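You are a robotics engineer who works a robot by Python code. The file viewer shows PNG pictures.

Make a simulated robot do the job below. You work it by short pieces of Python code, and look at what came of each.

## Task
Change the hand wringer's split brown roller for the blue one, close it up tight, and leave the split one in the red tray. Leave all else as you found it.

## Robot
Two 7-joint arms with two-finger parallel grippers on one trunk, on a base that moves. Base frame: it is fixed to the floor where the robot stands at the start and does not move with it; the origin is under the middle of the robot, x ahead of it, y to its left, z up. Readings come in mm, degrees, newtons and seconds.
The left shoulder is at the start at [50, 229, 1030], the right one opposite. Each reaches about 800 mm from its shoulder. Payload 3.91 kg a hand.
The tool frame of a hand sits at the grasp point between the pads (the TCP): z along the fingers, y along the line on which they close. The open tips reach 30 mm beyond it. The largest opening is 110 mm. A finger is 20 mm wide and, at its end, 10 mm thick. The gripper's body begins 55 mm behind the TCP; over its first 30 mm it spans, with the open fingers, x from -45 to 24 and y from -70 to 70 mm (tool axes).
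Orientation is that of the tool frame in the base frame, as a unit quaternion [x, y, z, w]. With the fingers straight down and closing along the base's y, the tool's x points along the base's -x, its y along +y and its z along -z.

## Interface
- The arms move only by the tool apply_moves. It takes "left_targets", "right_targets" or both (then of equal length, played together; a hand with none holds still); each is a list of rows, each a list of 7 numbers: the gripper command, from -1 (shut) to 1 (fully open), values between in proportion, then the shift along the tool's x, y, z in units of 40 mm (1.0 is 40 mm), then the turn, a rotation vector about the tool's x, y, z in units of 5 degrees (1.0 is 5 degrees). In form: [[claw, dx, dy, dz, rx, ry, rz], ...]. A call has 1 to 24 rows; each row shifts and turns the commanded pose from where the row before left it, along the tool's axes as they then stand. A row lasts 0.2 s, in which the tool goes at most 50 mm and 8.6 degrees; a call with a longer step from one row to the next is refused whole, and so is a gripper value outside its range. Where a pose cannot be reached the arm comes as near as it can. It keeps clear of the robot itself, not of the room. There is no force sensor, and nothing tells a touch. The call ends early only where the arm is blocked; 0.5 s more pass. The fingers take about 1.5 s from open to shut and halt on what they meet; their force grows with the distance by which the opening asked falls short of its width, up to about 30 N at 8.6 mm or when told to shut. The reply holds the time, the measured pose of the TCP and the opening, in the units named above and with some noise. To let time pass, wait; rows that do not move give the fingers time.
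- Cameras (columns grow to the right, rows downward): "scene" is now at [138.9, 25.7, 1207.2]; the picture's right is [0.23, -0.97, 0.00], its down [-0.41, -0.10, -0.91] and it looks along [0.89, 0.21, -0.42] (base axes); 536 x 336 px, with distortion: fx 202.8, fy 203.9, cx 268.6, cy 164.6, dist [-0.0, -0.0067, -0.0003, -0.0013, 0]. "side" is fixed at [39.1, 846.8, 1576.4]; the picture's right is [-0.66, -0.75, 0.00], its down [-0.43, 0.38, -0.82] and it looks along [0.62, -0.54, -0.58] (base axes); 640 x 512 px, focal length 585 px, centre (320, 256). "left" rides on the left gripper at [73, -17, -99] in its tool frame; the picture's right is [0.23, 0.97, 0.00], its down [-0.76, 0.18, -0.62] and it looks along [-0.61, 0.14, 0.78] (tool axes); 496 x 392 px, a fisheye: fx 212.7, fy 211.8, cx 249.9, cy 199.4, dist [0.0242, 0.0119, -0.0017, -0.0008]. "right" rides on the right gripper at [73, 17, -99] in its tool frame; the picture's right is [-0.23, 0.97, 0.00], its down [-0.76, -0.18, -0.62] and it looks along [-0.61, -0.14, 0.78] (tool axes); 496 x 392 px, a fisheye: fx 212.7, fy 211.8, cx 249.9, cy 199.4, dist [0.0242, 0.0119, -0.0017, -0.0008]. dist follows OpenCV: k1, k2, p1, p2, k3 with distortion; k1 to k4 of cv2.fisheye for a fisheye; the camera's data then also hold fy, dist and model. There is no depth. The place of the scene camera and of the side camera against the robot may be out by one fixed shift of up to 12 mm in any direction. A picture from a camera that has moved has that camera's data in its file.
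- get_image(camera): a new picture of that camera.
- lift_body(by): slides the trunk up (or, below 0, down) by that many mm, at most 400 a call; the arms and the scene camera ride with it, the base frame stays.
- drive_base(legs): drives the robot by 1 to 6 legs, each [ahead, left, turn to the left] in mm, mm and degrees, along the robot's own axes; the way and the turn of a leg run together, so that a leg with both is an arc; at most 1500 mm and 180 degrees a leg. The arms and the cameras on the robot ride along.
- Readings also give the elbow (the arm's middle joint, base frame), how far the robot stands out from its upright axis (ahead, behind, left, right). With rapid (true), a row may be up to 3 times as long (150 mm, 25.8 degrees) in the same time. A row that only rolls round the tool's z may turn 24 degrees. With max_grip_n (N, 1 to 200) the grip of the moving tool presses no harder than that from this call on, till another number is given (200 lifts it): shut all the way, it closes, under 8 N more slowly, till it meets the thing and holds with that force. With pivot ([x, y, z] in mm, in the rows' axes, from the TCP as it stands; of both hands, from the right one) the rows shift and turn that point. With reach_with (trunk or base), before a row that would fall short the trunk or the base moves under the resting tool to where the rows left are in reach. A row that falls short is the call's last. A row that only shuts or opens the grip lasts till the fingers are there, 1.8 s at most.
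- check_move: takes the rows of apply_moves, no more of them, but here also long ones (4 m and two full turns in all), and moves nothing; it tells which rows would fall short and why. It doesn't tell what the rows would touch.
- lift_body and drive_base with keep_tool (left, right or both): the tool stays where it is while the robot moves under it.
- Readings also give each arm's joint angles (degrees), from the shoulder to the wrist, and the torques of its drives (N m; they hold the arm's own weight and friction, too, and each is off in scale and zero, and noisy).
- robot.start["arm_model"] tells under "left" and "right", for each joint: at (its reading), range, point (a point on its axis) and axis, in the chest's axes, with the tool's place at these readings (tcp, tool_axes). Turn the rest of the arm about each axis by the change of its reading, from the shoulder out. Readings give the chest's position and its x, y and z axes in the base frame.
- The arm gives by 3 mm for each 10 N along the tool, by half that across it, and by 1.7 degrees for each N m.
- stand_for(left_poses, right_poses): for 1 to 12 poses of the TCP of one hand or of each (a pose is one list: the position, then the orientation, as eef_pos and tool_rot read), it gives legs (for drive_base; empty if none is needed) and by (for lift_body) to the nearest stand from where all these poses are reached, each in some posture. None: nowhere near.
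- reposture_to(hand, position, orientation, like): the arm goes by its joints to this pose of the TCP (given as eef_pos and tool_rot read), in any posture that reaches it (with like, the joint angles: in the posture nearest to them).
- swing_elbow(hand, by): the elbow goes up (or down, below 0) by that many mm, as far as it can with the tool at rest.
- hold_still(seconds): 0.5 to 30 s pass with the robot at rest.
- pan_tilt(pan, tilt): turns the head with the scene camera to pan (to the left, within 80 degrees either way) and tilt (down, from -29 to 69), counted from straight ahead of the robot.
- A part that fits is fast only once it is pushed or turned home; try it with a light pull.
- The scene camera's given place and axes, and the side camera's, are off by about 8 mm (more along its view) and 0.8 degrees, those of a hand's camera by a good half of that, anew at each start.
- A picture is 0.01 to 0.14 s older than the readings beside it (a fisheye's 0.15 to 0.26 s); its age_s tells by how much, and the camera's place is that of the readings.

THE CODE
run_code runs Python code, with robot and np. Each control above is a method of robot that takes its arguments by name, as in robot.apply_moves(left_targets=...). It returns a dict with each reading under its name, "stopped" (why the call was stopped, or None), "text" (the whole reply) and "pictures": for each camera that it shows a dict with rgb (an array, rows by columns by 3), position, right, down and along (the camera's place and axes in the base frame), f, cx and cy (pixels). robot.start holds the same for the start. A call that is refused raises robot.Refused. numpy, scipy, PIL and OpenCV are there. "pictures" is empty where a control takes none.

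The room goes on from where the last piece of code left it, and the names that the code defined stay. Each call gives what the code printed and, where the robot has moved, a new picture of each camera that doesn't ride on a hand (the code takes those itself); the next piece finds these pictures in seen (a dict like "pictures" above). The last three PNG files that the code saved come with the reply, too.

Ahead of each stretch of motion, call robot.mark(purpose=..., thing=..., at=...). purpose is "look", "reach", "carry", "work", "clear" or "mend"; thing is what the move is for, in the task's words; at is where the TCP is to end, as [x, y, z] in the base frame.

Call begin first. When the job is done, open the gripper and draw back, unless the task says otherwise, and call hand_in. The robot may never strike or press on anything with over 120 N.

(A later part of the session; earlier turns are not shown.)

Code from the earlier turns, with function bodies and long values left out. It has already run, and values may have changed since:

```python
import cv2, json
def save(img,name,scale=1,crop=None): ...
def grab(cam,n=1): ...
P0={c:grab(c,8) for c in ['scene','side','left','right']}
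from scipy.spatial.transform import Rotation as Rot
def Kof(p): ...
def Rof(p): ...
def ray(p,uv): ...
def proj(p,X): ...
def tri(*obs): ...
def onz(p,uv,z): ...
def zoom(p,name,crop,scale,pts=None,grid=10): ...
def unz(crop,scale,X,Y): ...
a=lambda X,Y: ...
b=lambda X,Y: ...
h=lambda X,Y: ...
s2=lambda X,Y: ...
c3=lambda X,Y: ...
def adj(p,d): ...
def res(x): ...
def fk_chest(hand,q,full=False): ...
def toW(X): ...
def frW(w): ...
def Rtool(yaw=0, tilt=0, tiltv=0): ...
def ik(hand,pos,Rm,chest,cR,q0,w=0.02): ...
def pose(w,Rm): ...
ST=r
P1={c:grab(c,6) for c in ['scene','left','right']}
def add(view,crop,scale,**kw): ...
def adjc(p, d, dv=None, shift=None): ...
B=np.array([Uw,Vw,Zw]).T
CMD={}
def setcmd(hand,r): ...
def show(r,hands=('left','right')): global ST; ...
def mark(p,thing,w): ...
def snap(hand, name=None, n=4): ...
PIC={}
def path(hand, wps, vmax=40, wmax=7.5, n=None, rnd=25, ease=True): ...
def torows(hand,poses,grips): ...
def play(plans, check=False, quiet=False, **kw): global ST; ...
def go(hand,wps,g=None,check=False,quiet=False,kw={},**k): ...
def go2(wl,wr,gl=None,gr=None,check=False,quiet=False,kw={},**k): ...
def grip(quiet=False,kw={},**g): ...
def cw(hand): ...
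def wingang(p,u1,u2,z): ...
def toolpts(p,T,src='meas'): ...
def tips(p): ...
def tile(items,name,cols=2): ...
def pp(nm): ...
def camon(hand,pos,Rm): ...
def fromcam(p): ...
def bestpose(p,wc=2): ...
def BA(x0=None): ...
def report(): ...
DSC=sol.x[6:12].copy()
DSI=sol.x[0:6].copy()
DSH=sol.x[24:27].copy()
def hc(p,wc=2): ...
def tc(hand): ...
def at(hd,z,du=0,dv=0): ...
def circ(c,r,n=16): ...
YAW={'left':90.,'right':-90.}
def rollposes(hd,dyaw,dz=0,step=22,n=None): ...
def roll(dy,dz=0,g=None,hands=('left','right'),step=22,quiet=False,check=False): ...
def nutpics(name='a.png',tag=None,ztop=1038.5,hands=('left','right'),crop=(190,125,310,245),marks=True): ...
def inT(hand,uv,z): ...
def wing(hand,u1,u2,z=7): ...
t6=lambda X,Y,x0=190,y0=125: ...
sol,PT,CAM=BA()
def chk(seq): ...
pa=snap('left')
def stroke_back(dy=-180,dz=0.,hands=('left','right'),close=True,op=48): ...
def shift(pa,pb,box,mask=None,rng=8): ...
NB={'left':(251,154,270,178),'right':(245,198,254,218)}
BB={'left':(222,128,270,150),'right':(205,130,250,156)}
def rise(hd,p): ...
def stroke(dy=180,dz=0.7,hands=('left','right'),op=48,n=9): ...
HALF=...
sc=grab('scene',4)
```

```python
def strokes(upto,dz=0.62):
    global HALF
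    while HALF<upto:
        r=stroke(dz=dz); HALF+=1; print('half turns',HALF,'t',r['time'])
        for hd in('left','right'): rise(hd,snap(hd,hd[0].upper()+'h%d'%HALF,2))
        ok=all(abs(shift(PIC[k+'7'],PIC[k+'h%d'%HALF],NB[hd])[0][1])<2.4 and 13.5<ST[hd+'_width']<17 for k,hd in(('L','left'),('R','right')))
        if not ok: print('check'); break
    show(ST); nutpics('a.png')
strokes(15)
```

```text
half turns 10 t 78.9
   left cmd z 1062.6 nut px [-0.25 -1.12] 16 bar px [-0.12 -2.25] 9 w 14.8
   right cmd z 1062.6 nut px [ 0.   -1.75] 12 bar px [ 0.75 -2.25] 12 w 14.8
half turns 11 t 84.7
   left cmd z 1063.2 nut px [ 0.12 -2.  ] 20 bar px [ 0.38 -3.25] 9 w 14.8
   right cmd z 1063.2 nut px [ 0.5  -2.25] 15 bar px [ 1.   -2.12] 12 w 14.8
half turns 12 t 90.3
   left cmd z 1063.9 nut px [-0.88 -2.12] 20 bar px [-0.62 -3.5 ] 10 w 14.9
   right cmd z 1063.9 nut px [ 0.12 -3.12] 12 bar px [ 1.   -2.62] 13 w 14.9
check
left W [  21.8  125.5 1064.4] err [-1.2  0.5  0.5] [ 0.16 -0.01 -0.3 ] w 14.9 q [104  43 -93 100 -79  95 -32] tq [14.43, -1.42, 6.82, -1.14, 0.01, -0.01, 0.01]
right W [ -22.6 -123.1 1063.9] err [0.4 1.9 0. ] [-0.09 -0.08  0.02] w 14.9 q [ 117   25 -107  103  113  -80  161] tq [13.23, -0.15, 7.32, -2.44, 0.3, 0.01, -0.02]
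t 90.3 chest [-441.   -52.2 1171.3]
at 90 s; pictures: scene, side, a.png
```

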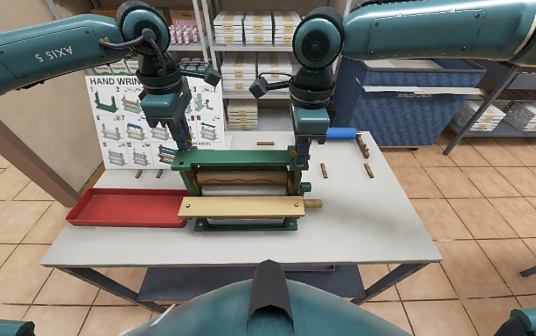

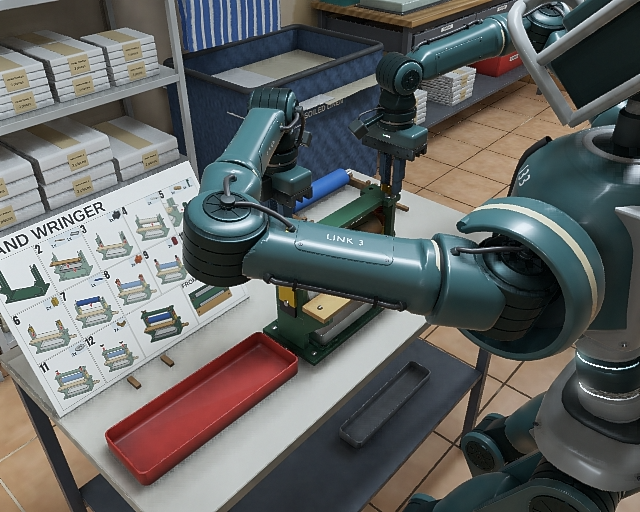

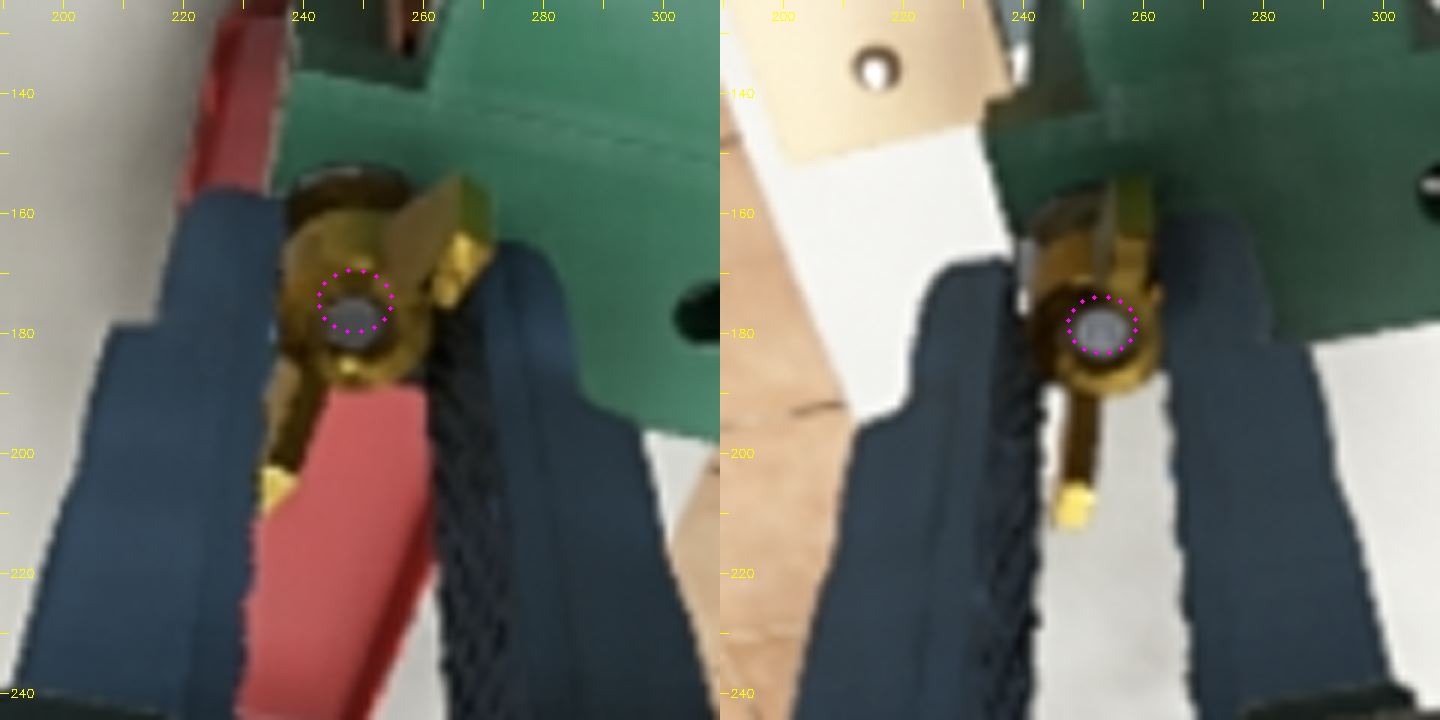

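```python
pre={hd:snap(hd,hd[0].upper()+'pre') for hd in('left','right')}
mark('work','wing nuts',at('right',1068))
play({hd:([(CMD[hd][0]+[0,0,2],CMD[hd][1]),(CMD[hd][0]+[0,0,4],CMD[hd][1])],0) for hd in('left','right')})
for hd in('left','right'):
    p=snap(hd); print(hd,shift(pre[hd],p,NB[hd]),shift(pre[hd],p,BB[hd]))
nutpics('a.png')
```

```text
left W [  22.6  125.9 1067.4] err [-0.4  0.9 -0.5] [ 0.16 -0.01 -0.14] w 14.8 q [104  43 -93 100 -79  95 -32] tq [14.66, -1.48, 6.88, -1.72, -0.14, 0.06, 0.01]
right W [ -24.1 -123.7 1068.1] err [-1.1  1.3  0.2] [-0.08  0.09  0.02] w 14.8 q [ 118   25 -107  102  114  -81  161] tq [14.18, 0.13, 7.49, -3.03, 0.26, -0.07, -0.01]
t 91.2 chest [-441.1  -52.3 1171.3]
left (array([0.5, 0.2]), np.float32(15.685987)) (array([ 0.4, -3. ]), np.float32(9.709993))
right (array([ 0.1, -0.1]), np.float32(7.876554)) (array([ 0.5, -1.2]), np.float32(7.540943))
at 91 s; pictures: scene, side, a.png
```

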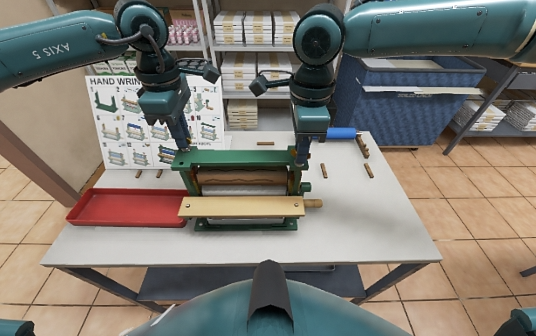

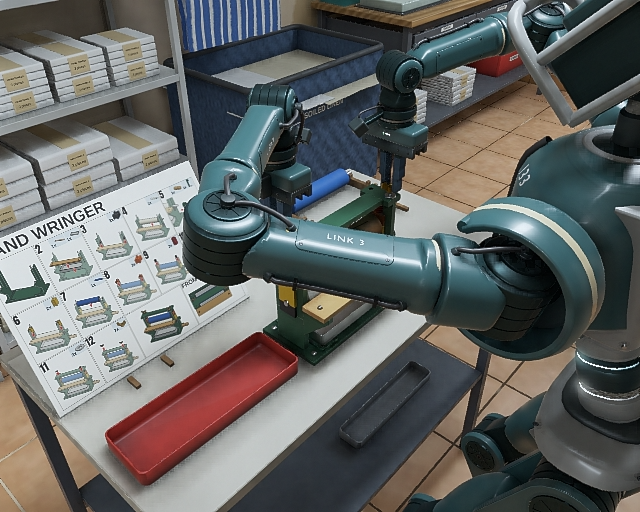

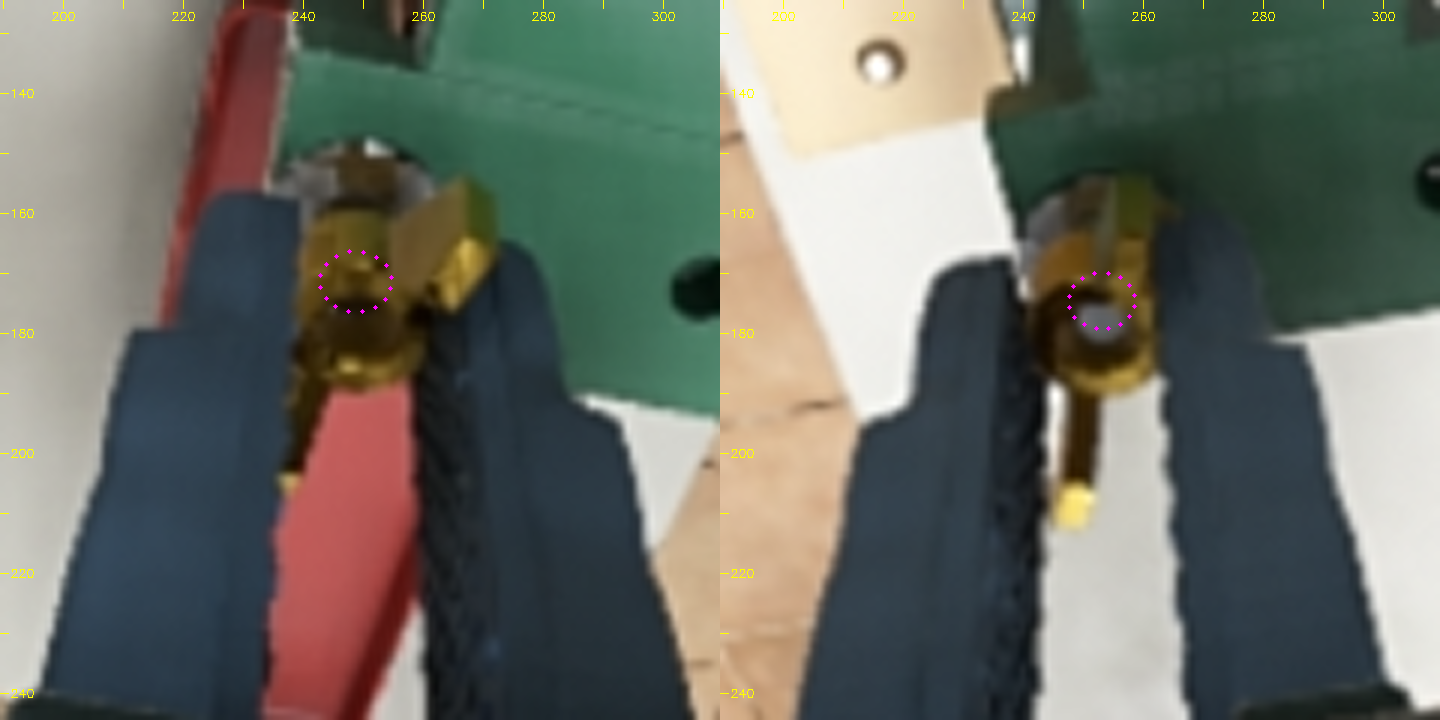

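```python
ZT=802.7
PARK={'left':{'nut':np.array([-103,375.,0]),'spring':np.array([-103,310.,0]),'block':np.array([-103,245.,0])},
      'right':{'nut':np.array([-85,-385.,0]),'spring':np.array([-85,-320.,0]),'block':np.array([-85,-255.,0])}}
Z=lambda z:np.array([0,0,z],float)
def seq(hand,parts):
    # parts: list of (waypoints, path options); played as one flowing run
    keep=CMD[hand]; out=[]
    for wps,k in parts:
        out+=path(hand,wps,**k); CMD[hand]=out[-1]
    CMD[hand]=keep; return out
def seq2(pl,pr):
    kl,kr=CMD['left'],CMD['right']; ol,orr=[],[]
    for (wl,k),(wr,_) in zip(pl,pr):
        n=max(len(path('left',wl,**k)),len(path('right',wr,**k)))
        ol+=path('left',wl,**dict(k,n=n)); orr+=path('right',wr,**dict(k,n=n)); CMD['left'],CMD['right']=ol[-1],orr[-1]
    CMD['left'],CMD['right']=kl,kr; return ol,orr
pl=[([(at('left',1080),Rtool(90))],dict(vmax=6,ease=False)),([(at('left',1105),Rtool(90)),([-30,260,1085],Rtool(60)),(PARK['left']['nut']+Z(900),Rtool(5)),(PARK['left']['nut']+Z(850),Rtool(0))],{})]
pr=[([(at('right',1080),Rtool(-90))],{}),([(at('right',1105),Rtool(-90)),([-50,-270,1085],Rtool(-60)),(PARK['right']['nut']+Z(900),Rtool(-5)),(PARK['right']['nut']+Z(850),Rtool(0))],{})]
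ol,orr=seq2(pl,pr); print(len(ol))
r=play({'left':(ol,0),'right':(orr,0)},check=True)
if 'every row' in r['text']:
    mark('carry','wing nuts',PARK['right']['nut']+Z(837))
    play({'left':(ol,0),'right':(orr,0)})
    it=[]
    for hd in('left','right'):
        p=snap(hd,hd[0].upper()+'np'); print(shift(pre[hd],p,NB[hd])); it.append((p,(0,0,496,300),1.5,None))
    tile(it,'a.png')
```

```text
18
every row is in reach
left W [-103.3  376.   849.9] err [-0.3  1.  -0.1] [0.12 0.11 0.05] w 14.8 q [  79   88 -104  113 -101   67 -152] tq [6.94, 1.57, 6.26, 1.24, -0.04, 0.0, 0.03]
right W [ -84.9 -384.2  850.6] err [0.1 0.8 0.6] [-0.12 -0.11  0.27] w 14.8 q [  94   71 -121  118   78  -66   47] tq [9.38, -0.84, 6.81, 0.55, 0.27, 0.08, -0.01]
t 95.2 chest [-441.1  -52.1 1171.1]
(array([ 3.6, -3.8]), np.float32(36.017826))
(array([-0.5,  6.6]), np.float32(29.816317))
at 95 s; pictures: scene, side, a.png
```

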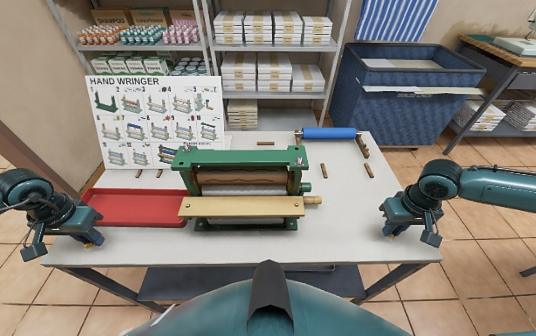

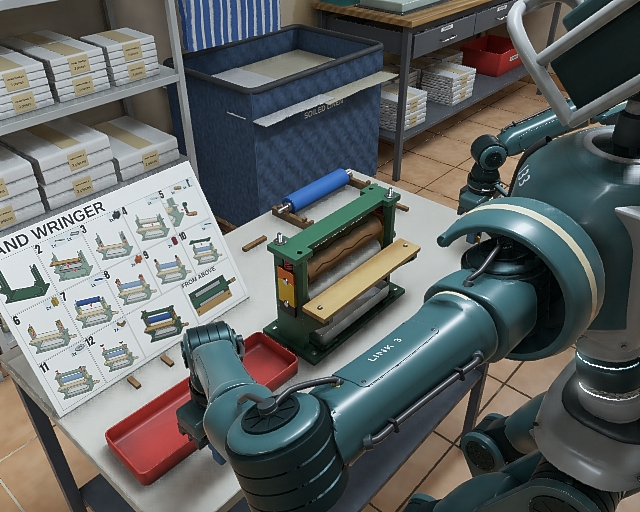

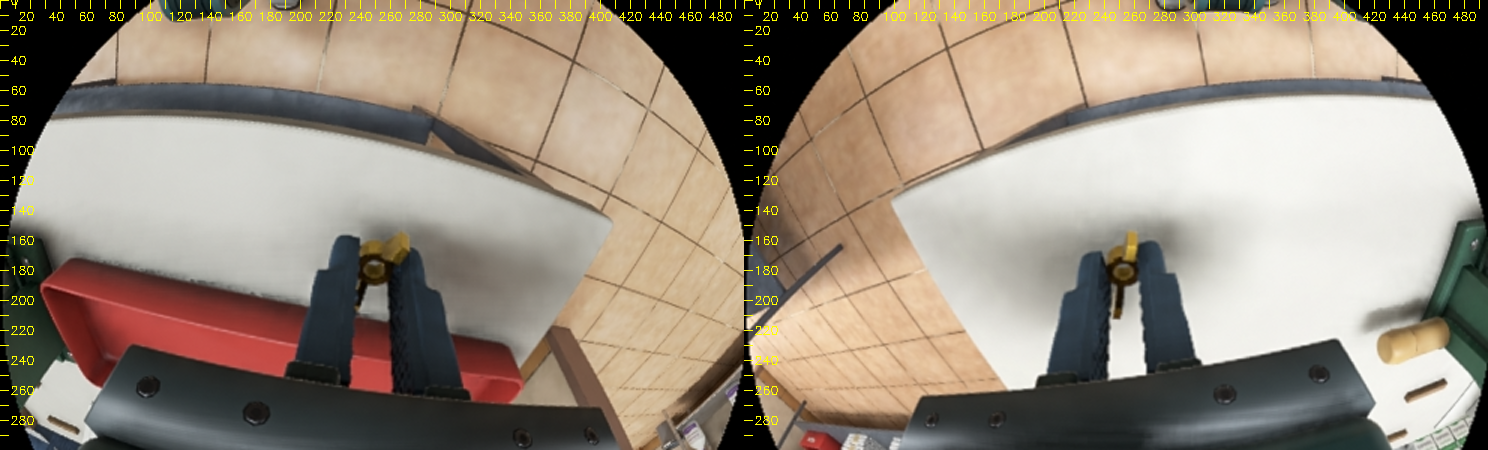

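```python
def tcirc(c,r,n=16): return [np.array(c,float)+[r*np.cos(t),r*np.sin(t),0] for t in np.arange(n)*2*np.pi/n]
it=[]
for hd,zb in(('left',33.1),('right',34.1)):
    p=PIC[hd[0].upper()+'np']; it.append((p,(215,140,290,220),9,proj(tc(hd),tcirc([0,0,zb],8)+tcirc([0,0,zb-11],8))))
it.append((PIC['Lnp'],(370,110,445,190),9,proj(hc(PIC['Lnp']),PT['tabFL'])))
it.append((PIC['Rnp'],(65,95,140,175),9,proj(hc(PIC['Rnp']),PT['tabFR'])))
tile(it,'a.png')
P2={c:grab(c,6) for c in('scene','side')}
tile([(P2['scene'],(165,130,205,180),14,None),(P2['scene'],(278,130,318,180),14,None),(P2['side'],(262,220,302,270),14,None),(P2['side'],(368,172,408,222),14,None)],'b.png')
```

```text
at 95 s; pictures: a.png, b.png
```

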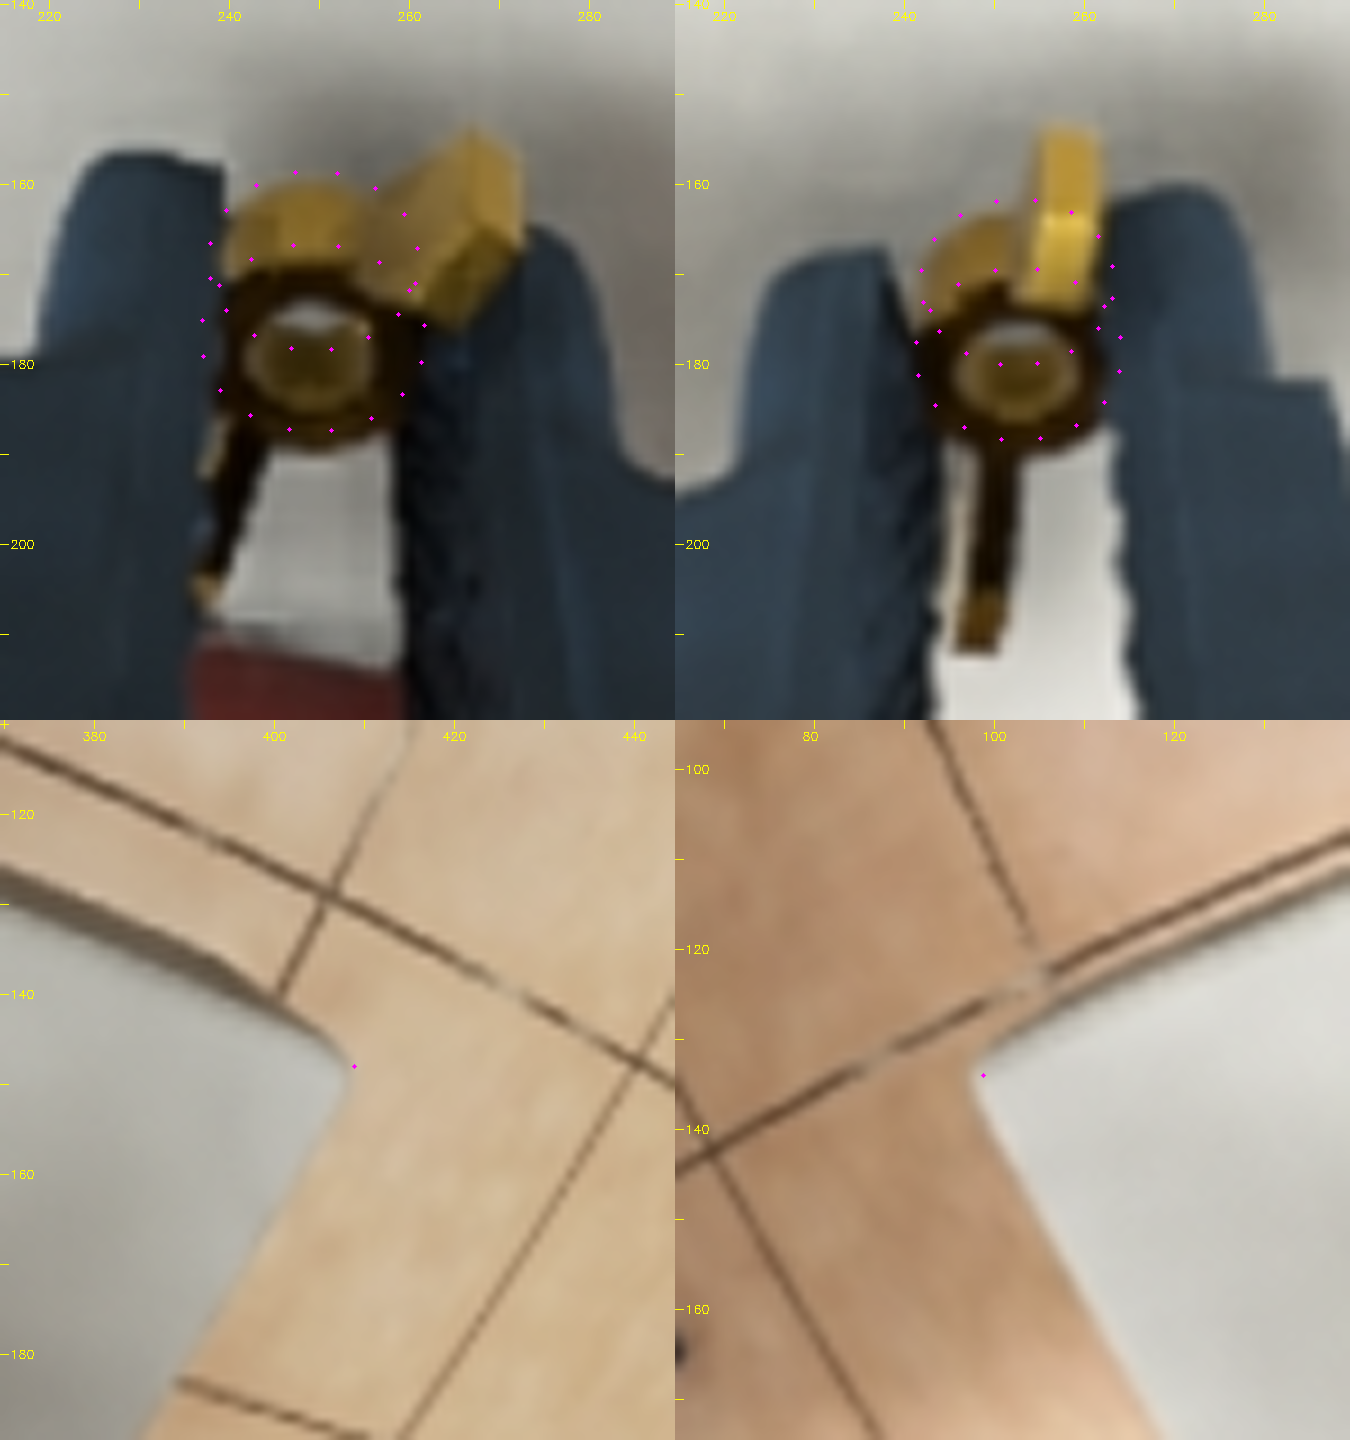

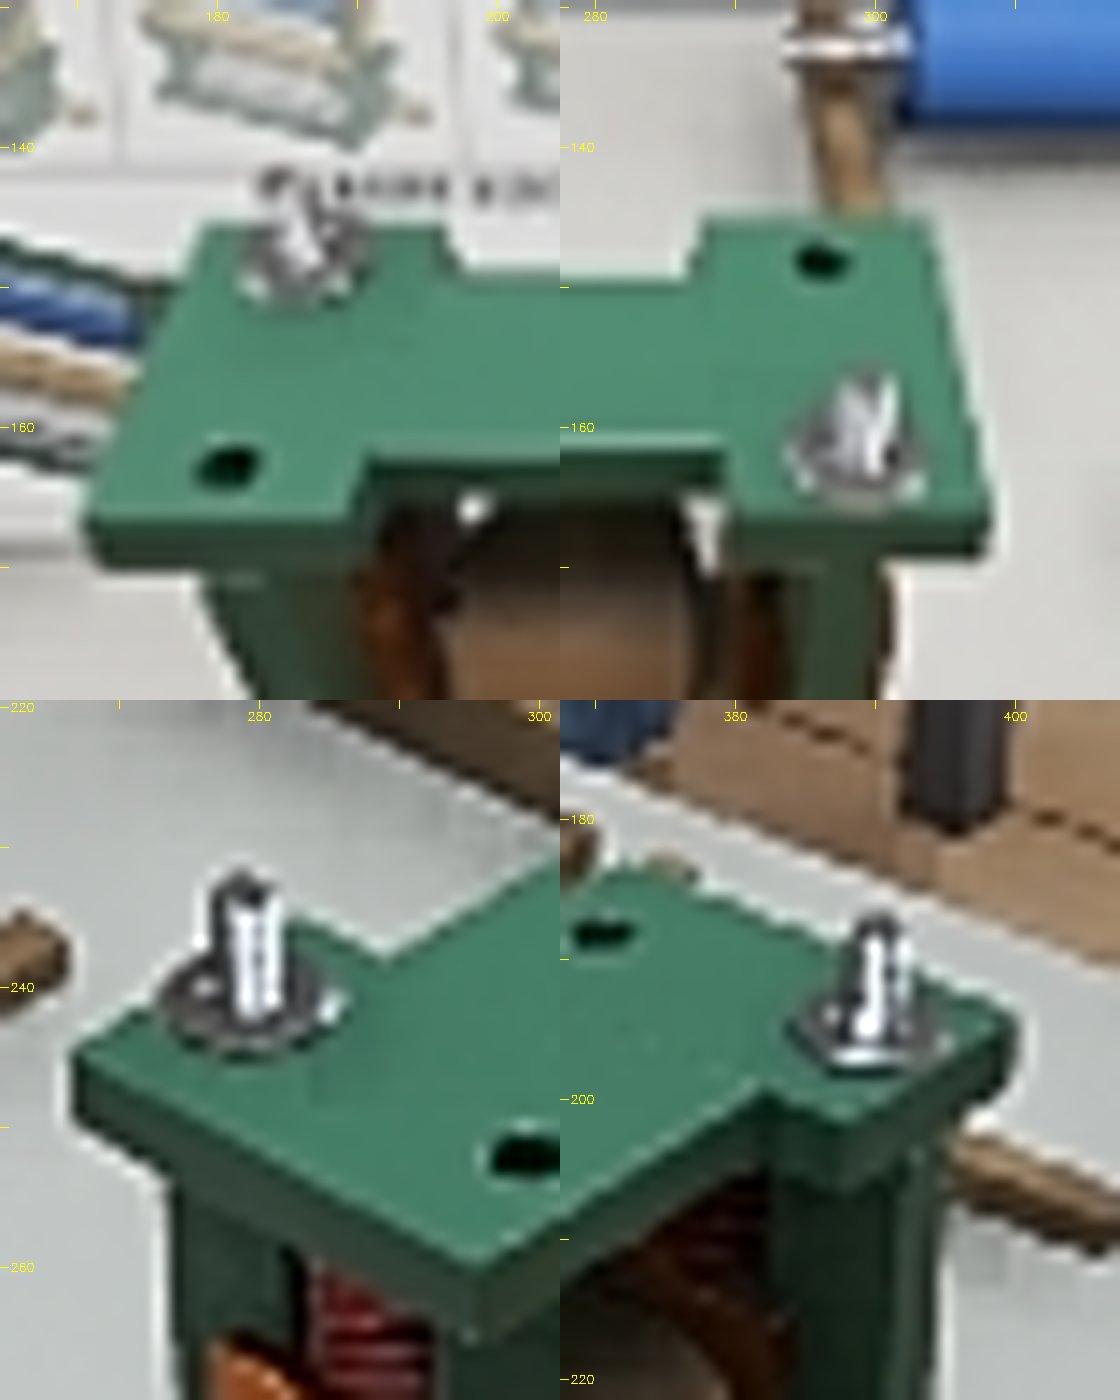

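```python
mark('carry','wing nuts',PARK['right']['nut']+Z(835.8))
ol,orr=seq2([([(PARK['left']['nut']+Z(835),Rtool(0))],dict(vmax=7))],[([(PARK['right']['nut']+Z(835.8),Rtool(0))],{})])
play({'left':(ol+[ol[-1]]*2,[0]*(len(ol)+1)+[40]),'right':(orr+[orr[-1]]*2,[0]*(len(ol)+1)+[40])})
it=[]
for hd,zb in(('left',33.1),('right',34.1)):
    p=snap(hd,hd[0].upper()+'nd'); it.append((p,(215,140,290,220),9,proj(tc(hd),tcirc([0,0,zb],8)+tcirc([0,0,zb-11],8))))
tile(it,'a.png')
tile([(P2['scene'],(290,118,390,190),8,None),(P1['right'],(175,165,275,245),8,None),(P0['scene'],(285,145,365,195),10,None),(PIC['R6'],(90,100,190,190),7,None)],'b.png')
```

```text
left W [-103.1  375.8  834.4] err [-0.1  0.8 -0.6] [0.01 0.11 0.16] w 39.8 q [  77   87 -105  111 -102   65 -152] tq [6.7, 1.42, 6.01, 1.06, -0.03, 0.0, 0.02]
right W [ -86.8 -385.   834.8] err [-1.8  0.  -1. ] [-0.11  0.01  0.27] w 40.2 q [  94   70 -123  116   77  -63   48] tq [9.61, -0.25, 6.6, 0.63, 0.21, 0.02, 0.01]
t 96.9 chest [-441.1  -52.2 1171.1]
at 97 s; pictures: scene, side, a.png, b.png
```

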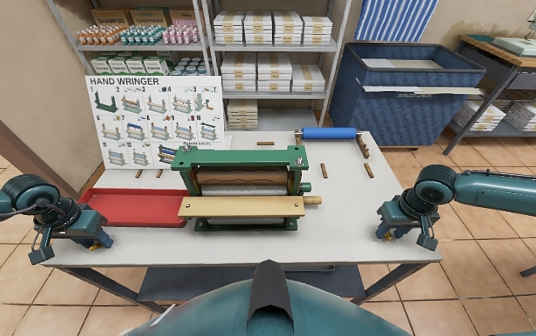

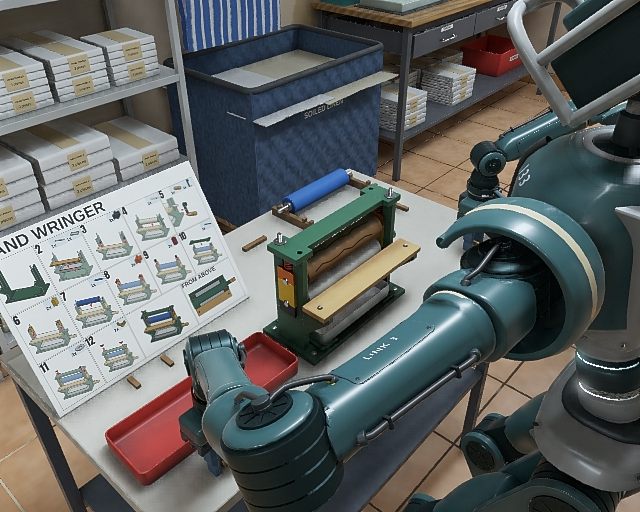

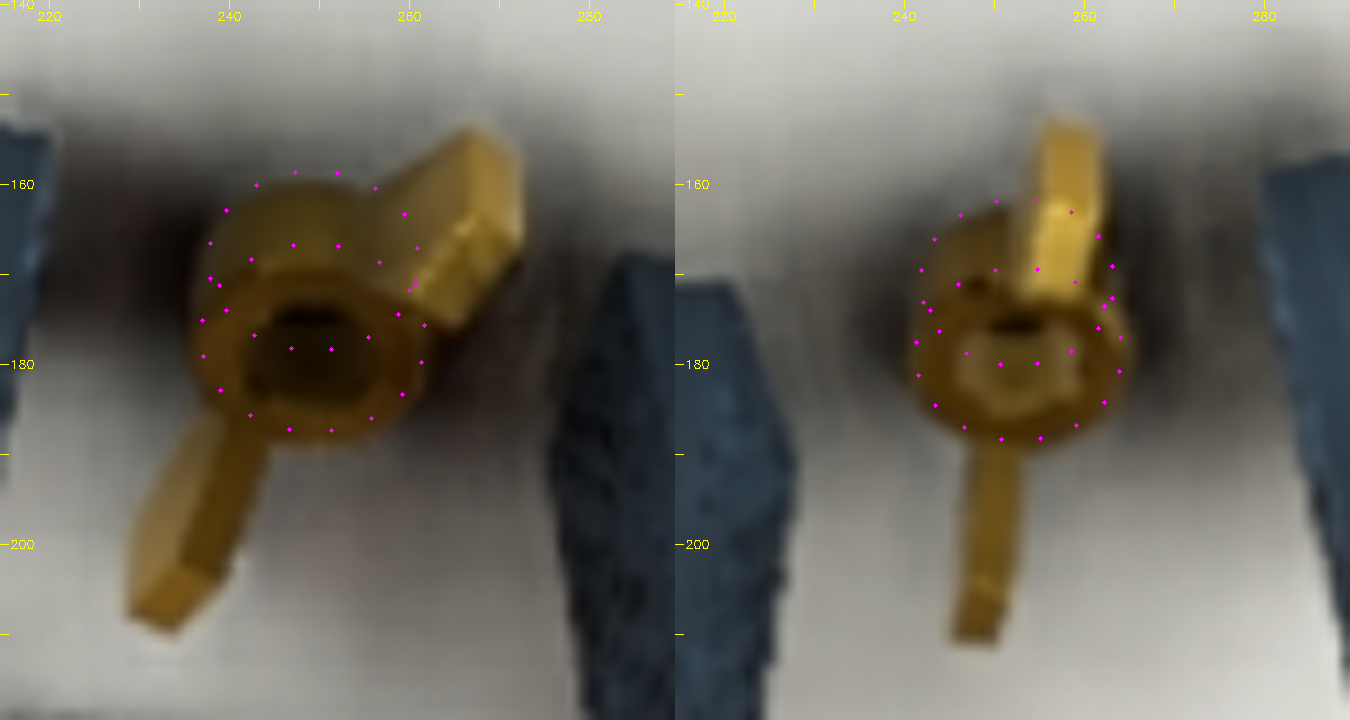

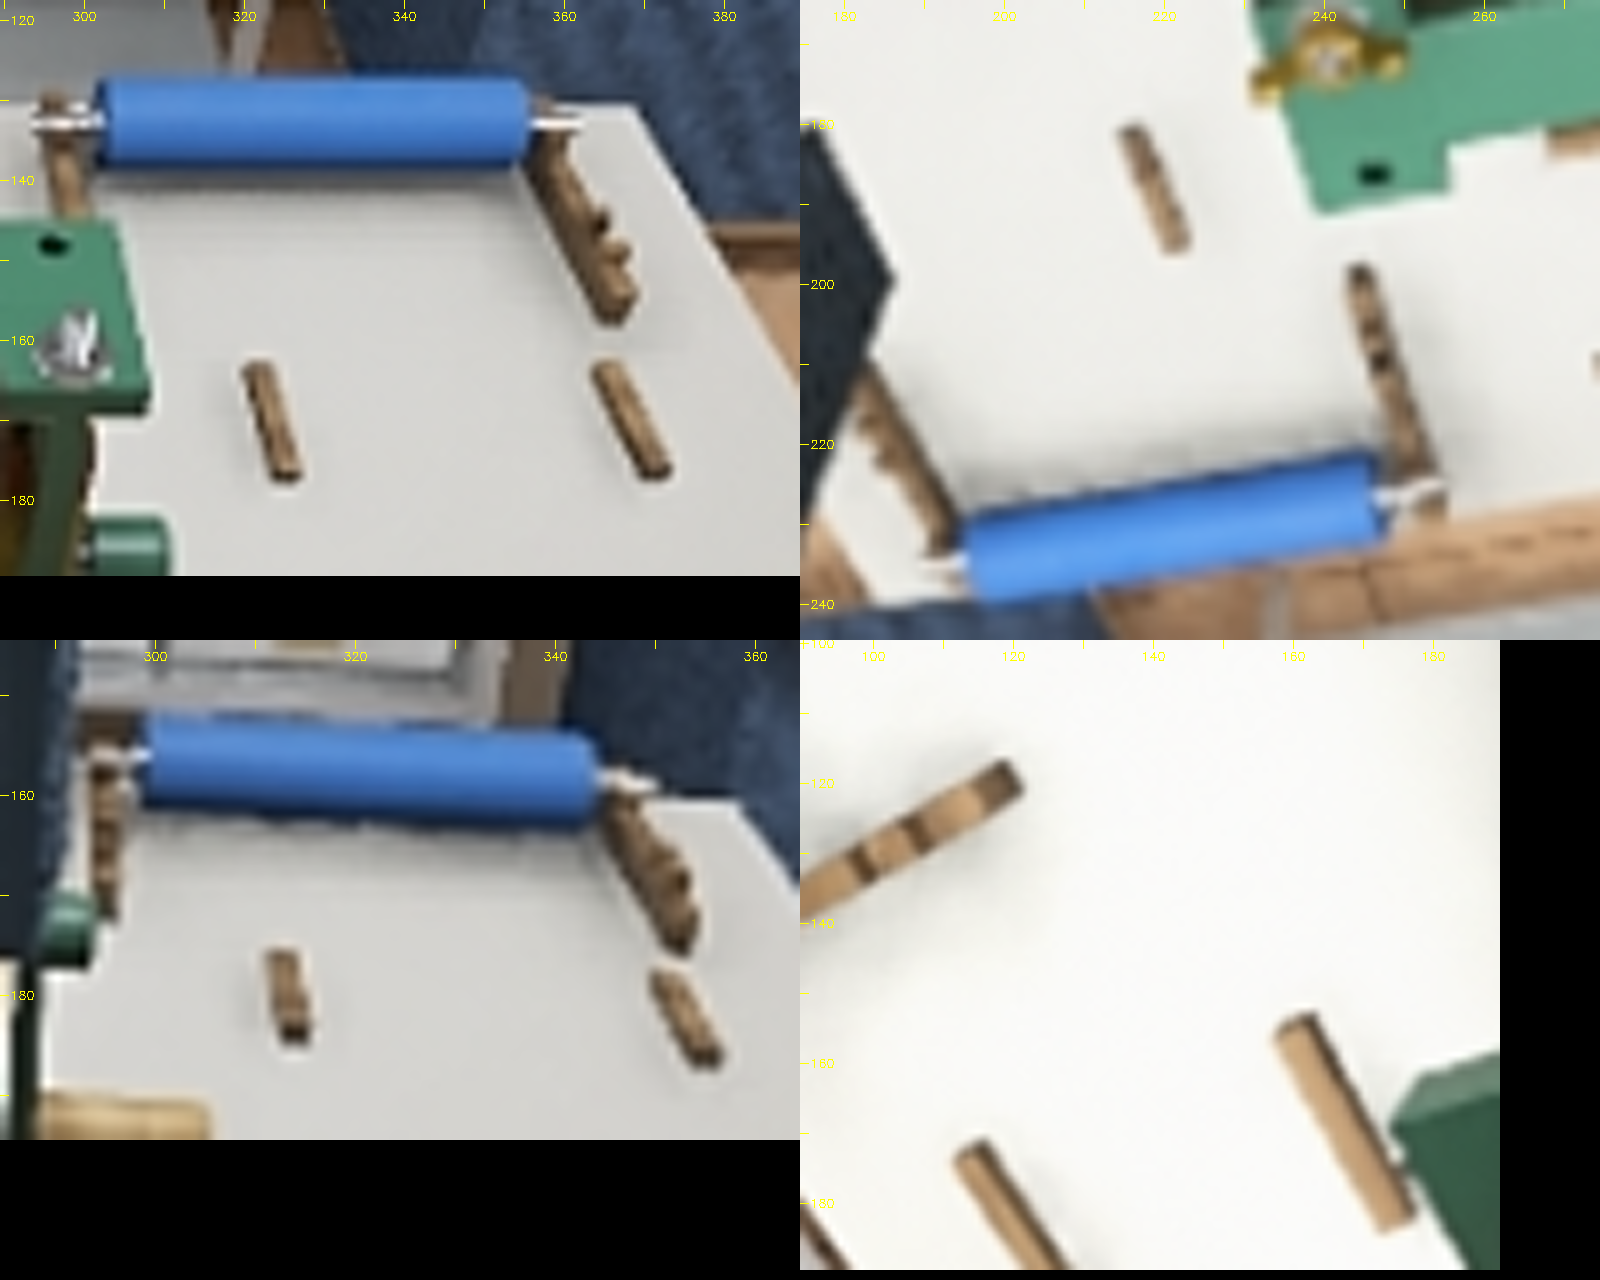

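```python
def fx(p,cam): return adjc(p,DSC if cam=='scene' else DSI,None,DSH)
C1c,R1c,C0c,S0c=CAM['C1'],CAM['R1'],CAM['C0'],CAM['S0']
q1=lambda X,Y:unz((290,118),8,X,Y); q2=lambda X,Y:unz((175,165),8,X-800,Y); q3=lambda X,Y:unz((285,145),10,X,Y-640)
for nm,ob in {'restA far top':[(C1c,q1(258,362)),(R1c,q2(1176,251)),(C0c,q3(282,951))],
 'restA near bot':[(C1c,q1(286,483)),(R1c,q2(1130,124)),(C0c,q3(295,1046))],
 'restB far top':[(C1c,q1(604,362)),(C0c,q3(663,970))],
 'restB near bot':[(C1c,q1(657,481)),(C0c,q3(707,1068)),(S0c,a(888,255))],
 'blueL':[(C1c,q1(31,122)),(R1c,q2(1444,491)),(S0c,a(246,258))],
 'blueR':[(C1c,q1(581,122)),(R1c,q2(922,567)),(C0c,q3(657,786)),(S0c,a(603,53))]}.items():
    X,e=tri(*ob); print(nm,toW(X),e)
for u in[(258,362),(286,470),(604,362),(657,468)]: print(toW(onz(C1c,q1(*u),811)))
# axles, blocks seen from the side camera on the plane of the outer flange
def onv(p,uv,v):
    d=ray(p,uv)@B; o=toW(p['position']); return o+d*(v-o[1])/d[1]
c10=lambda X,Y:unz((255,215),10,X,Y)
for vv in(138,141):
  print(vv,[onv(S0c,c10(*u),vv) for u in[(222,512),(388,597),(232,628),(392,712),(304,665),(311,882),(245,848),(400,933),(405,1030)]])
L6c=CAM['L6']; l6=lambda X,Y:unz((130,40),5,X,Y)
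for nm,u,v in[('orange top back',(222,512),(587,463)),('orange top front',(388,597),(355,435)),('orange bot back',(232,628),(588,412)),('axle',(304,665),(480,398)),('axle low',(311,882),(512,338))]:
    X,e=tri((S0c,c10(*u)),(L6c,l6(*v))); print(nm,toW(X),e)
```

```text
restA far top [ 185.7 -258.5  813.4] [array([0.3, 0.1]), array([ 0.5, -0.1]), array([ 0.1, -0.1])]
restA near bot [ 121.9 -259.5  804.7] [array([0.2, 0.1]), array([ 0.4, -0.1]), array([ 0.2, -0.1])]
restB far top [ 185.5 -415.3  814.6] [array([ 0.2, -0.1]), array([-0.2,  0.1])]
restB near bot [ 122.6 -418.8  806.1] [array([-0. , -0.1]), array([ 0., -0.]), array([0.1, 0.2])]
blueL [ 338.3 -170.9  832.4] [array([ 0.8, -0.1]), array([ 0.7, -0.7]), array([-0.6, -0.6])]
blueR [ 334.6 -446.8  837.3] [array([ 0.2, -0.3]), array([0.3, 0.1]), array([ 0.2, -0.3]), array([0.4, 1. ])]
[ 188.4 -258.4  811. ]
[ 124.  -257.9  811. ]
[ 188.6 -416.8  811. ]
[ 125.  -417.8  811. ]
138 [array([ 18. , 138. , 984.4]), array([-21.5, 138. , 985.8]), array([ 17.3, 138. , 960. ]), array([-21.3, 138. , 961.5]), array([ -0.3, 138. , 960.9]), array([  0.8, 138. , 912.4]), array([ 17.4, 138. , 911.1]), array([-21. , 138. , 912.8]), array([-21.2, 138. , 890.8])]
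141 [array([ 14.8, 141. , 987.6]), array([-24.5, 141. , 989. ]), array([ 14. , 141. , 963.4]), array([-24.3, 141. , 964.8]), array([ -3.5, 141. , 964.2]), array([ -2.3, 141. , 916. ]), array([ 14.1, 141. , 914.7]), array([-24. , 141. , 916.4]), array([-24.3, 141. , 894.5])]
orange top back [ 18.7 137.3 983.7] [array([ 0., -0.]), array([ 0.1, -0.1])]
orange top front [-19.7 136.1 983.9] [array([ 0.1, -0. ]), array([ 0.1, -0.1])]
orange bot back [ 18.2 137.9 959.3] [array([-0.3,  0.1]), array([-0.4,  0.4])]
axle [ -1.3 138.6 961.9] [array([ 0.1, -0.1]), array([ 0.2, -0.2])]
axle low [  0.9 138.1 912.4] [array([-0.1,  0. ]), array([-0.1,  0.1])]
at 97 s; pictures: none, as the robot has not moved
```

```python
pl=[([(PARK['left']['nut']+Z(885),Rtool(0)),([-40,290,1060],Rtool(0)),([0,225,1110],Rtool(0))],{})]
pr=[([(PARK['right']['nut']+Z(885),Rtool(0)),([-50,-280,1095],Rtool(35)),([0,-40,1120],Rtool(85)),([0,0,1075],Rtool(90))],{})]
ol,orr=seq2(pl,pr); print(len(ol))
gr=[40]*3+[68]*(len(orr)-3)
r=play({'left':(ol,40),'right':(orr,gr)},check=True)
if 'every row' in r['text']:
    mark('reach','top bar',[0,0,1039])
    play({'left':(ol,40),'right':(orr,gr)})
    p=snap('right','Rb0'); zoom(p,'a.png',(100,0,400,300),3.5,proj(hc(p),[frW([s*21,v,1023.5]) for s in(-1,1) for v in range(-100,101,20)]))
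    p=snap('left','Lb0'); zoom(p,'b.png',(30,60,330,300),3.5,proj(hc(p),circ(at('left',1025.5),10)))
```

```text
17
every row is in reach
left W [   1.3  225.1 1111.4] err [1.3 0.1 1.4] [0.12 0.11 0.16] w 39.8 q [ 108   58  -89  102  -77  104 -133] tq [12.34, -1.92, 6.74, -1.21, -0.08, -0.09, -0.01]
right W [  -1.6    2.3 1074.8] err [-1.6  2.3 -0.2] [ 0.15 -0.17  0.02] w 67.7 q [108   3 -96  80 108 -89 -15] tq [14.56, 1.63, 7.46, -2.46, 0.17, -0.06, -0.03]
t 100.8 chest [-441.7  -51.7 1170.5]
at 101 s; pictures: scene, side, a.png, b.png
```

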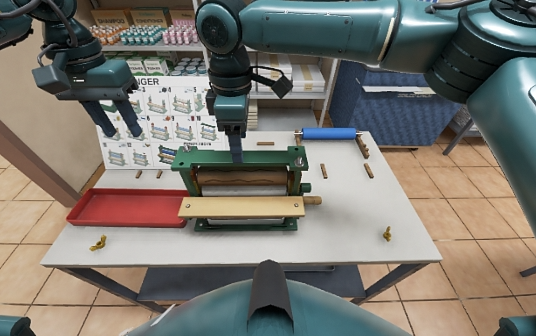

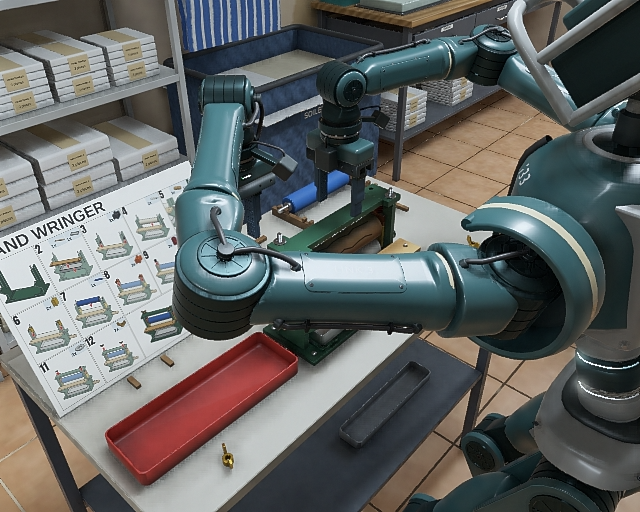

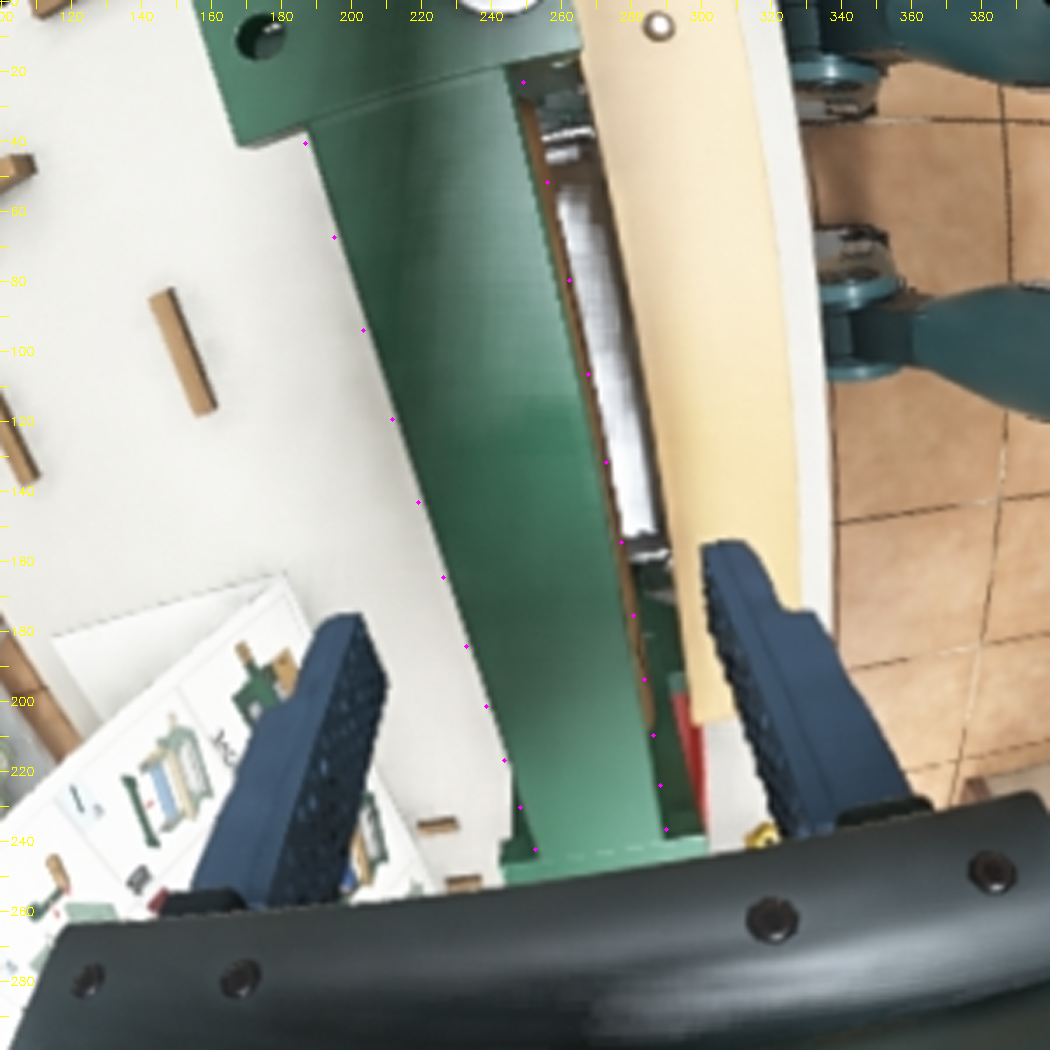

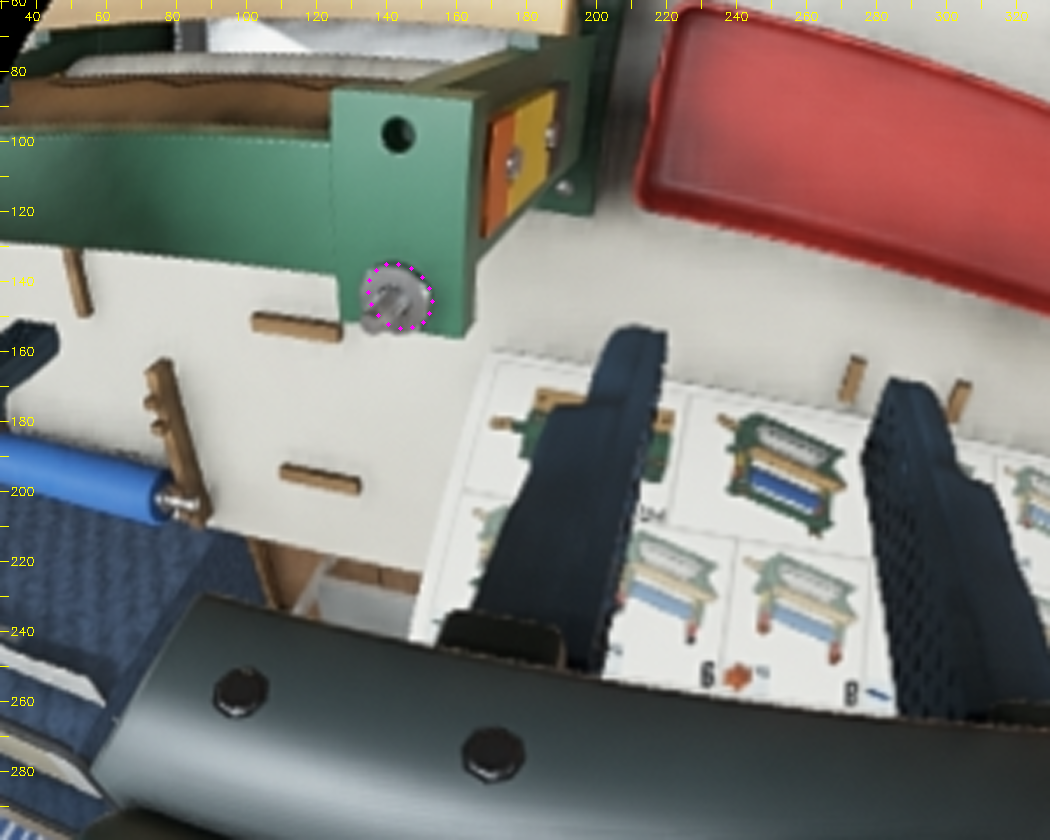

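```python
ps=path('right',[([0,0,1039],Rtool(90))],vmax=18)
play({'right':(ps+[ps[-1]]*2,[62]*(len(ps)+1)+[0])})
pb=snap('right','Rb1'); pl0=snap('left','Lb1')
mark('carry','top bar',[0,0,1075])
go('right',[([0,0,1047],Rtool(90))],0,vmax=4)
p=snap('right','Rb2'); pl1=snap('left','Lb2'); sc=grab('scene',4)
tile([(pb,(150,0,350,200),3,None),(p,(150,0,350,200),3,None),(pl0,(90,70,210,190),5,None),(pl1,(90,70,210,190),5,None)],'a.png')
zoom(sc,'b.png',(160,120,330,190),8)
```

```text
right W [  -0.4    0.7 1040.1] err [-0.4  0.7  1.1] [ 0.08 -0.09  0.02] w 39.5 q [106   3 -98  82 106 -85 -14] tq [14.29, 0.3, 7.32, -0.84, 0.74, -0.13, 0.09]
t 102.8 chest [-440.5  -50.6 1169.8]
right W [  -0.5   -0.5 1045.7] err [-0.5 -0.5 -1.3] [0.17 0.15 0.11] w 39.5 q [106   4 -98  81 107 -86 -15] tq [16.86, 1.73, 8.8, -2.54, 0.25, -0.11, 0.0]
t 103.9 chest [-440.4  -50.7 1169.7]
at 104 s; pictures: scene, side, a.png, b.png
```

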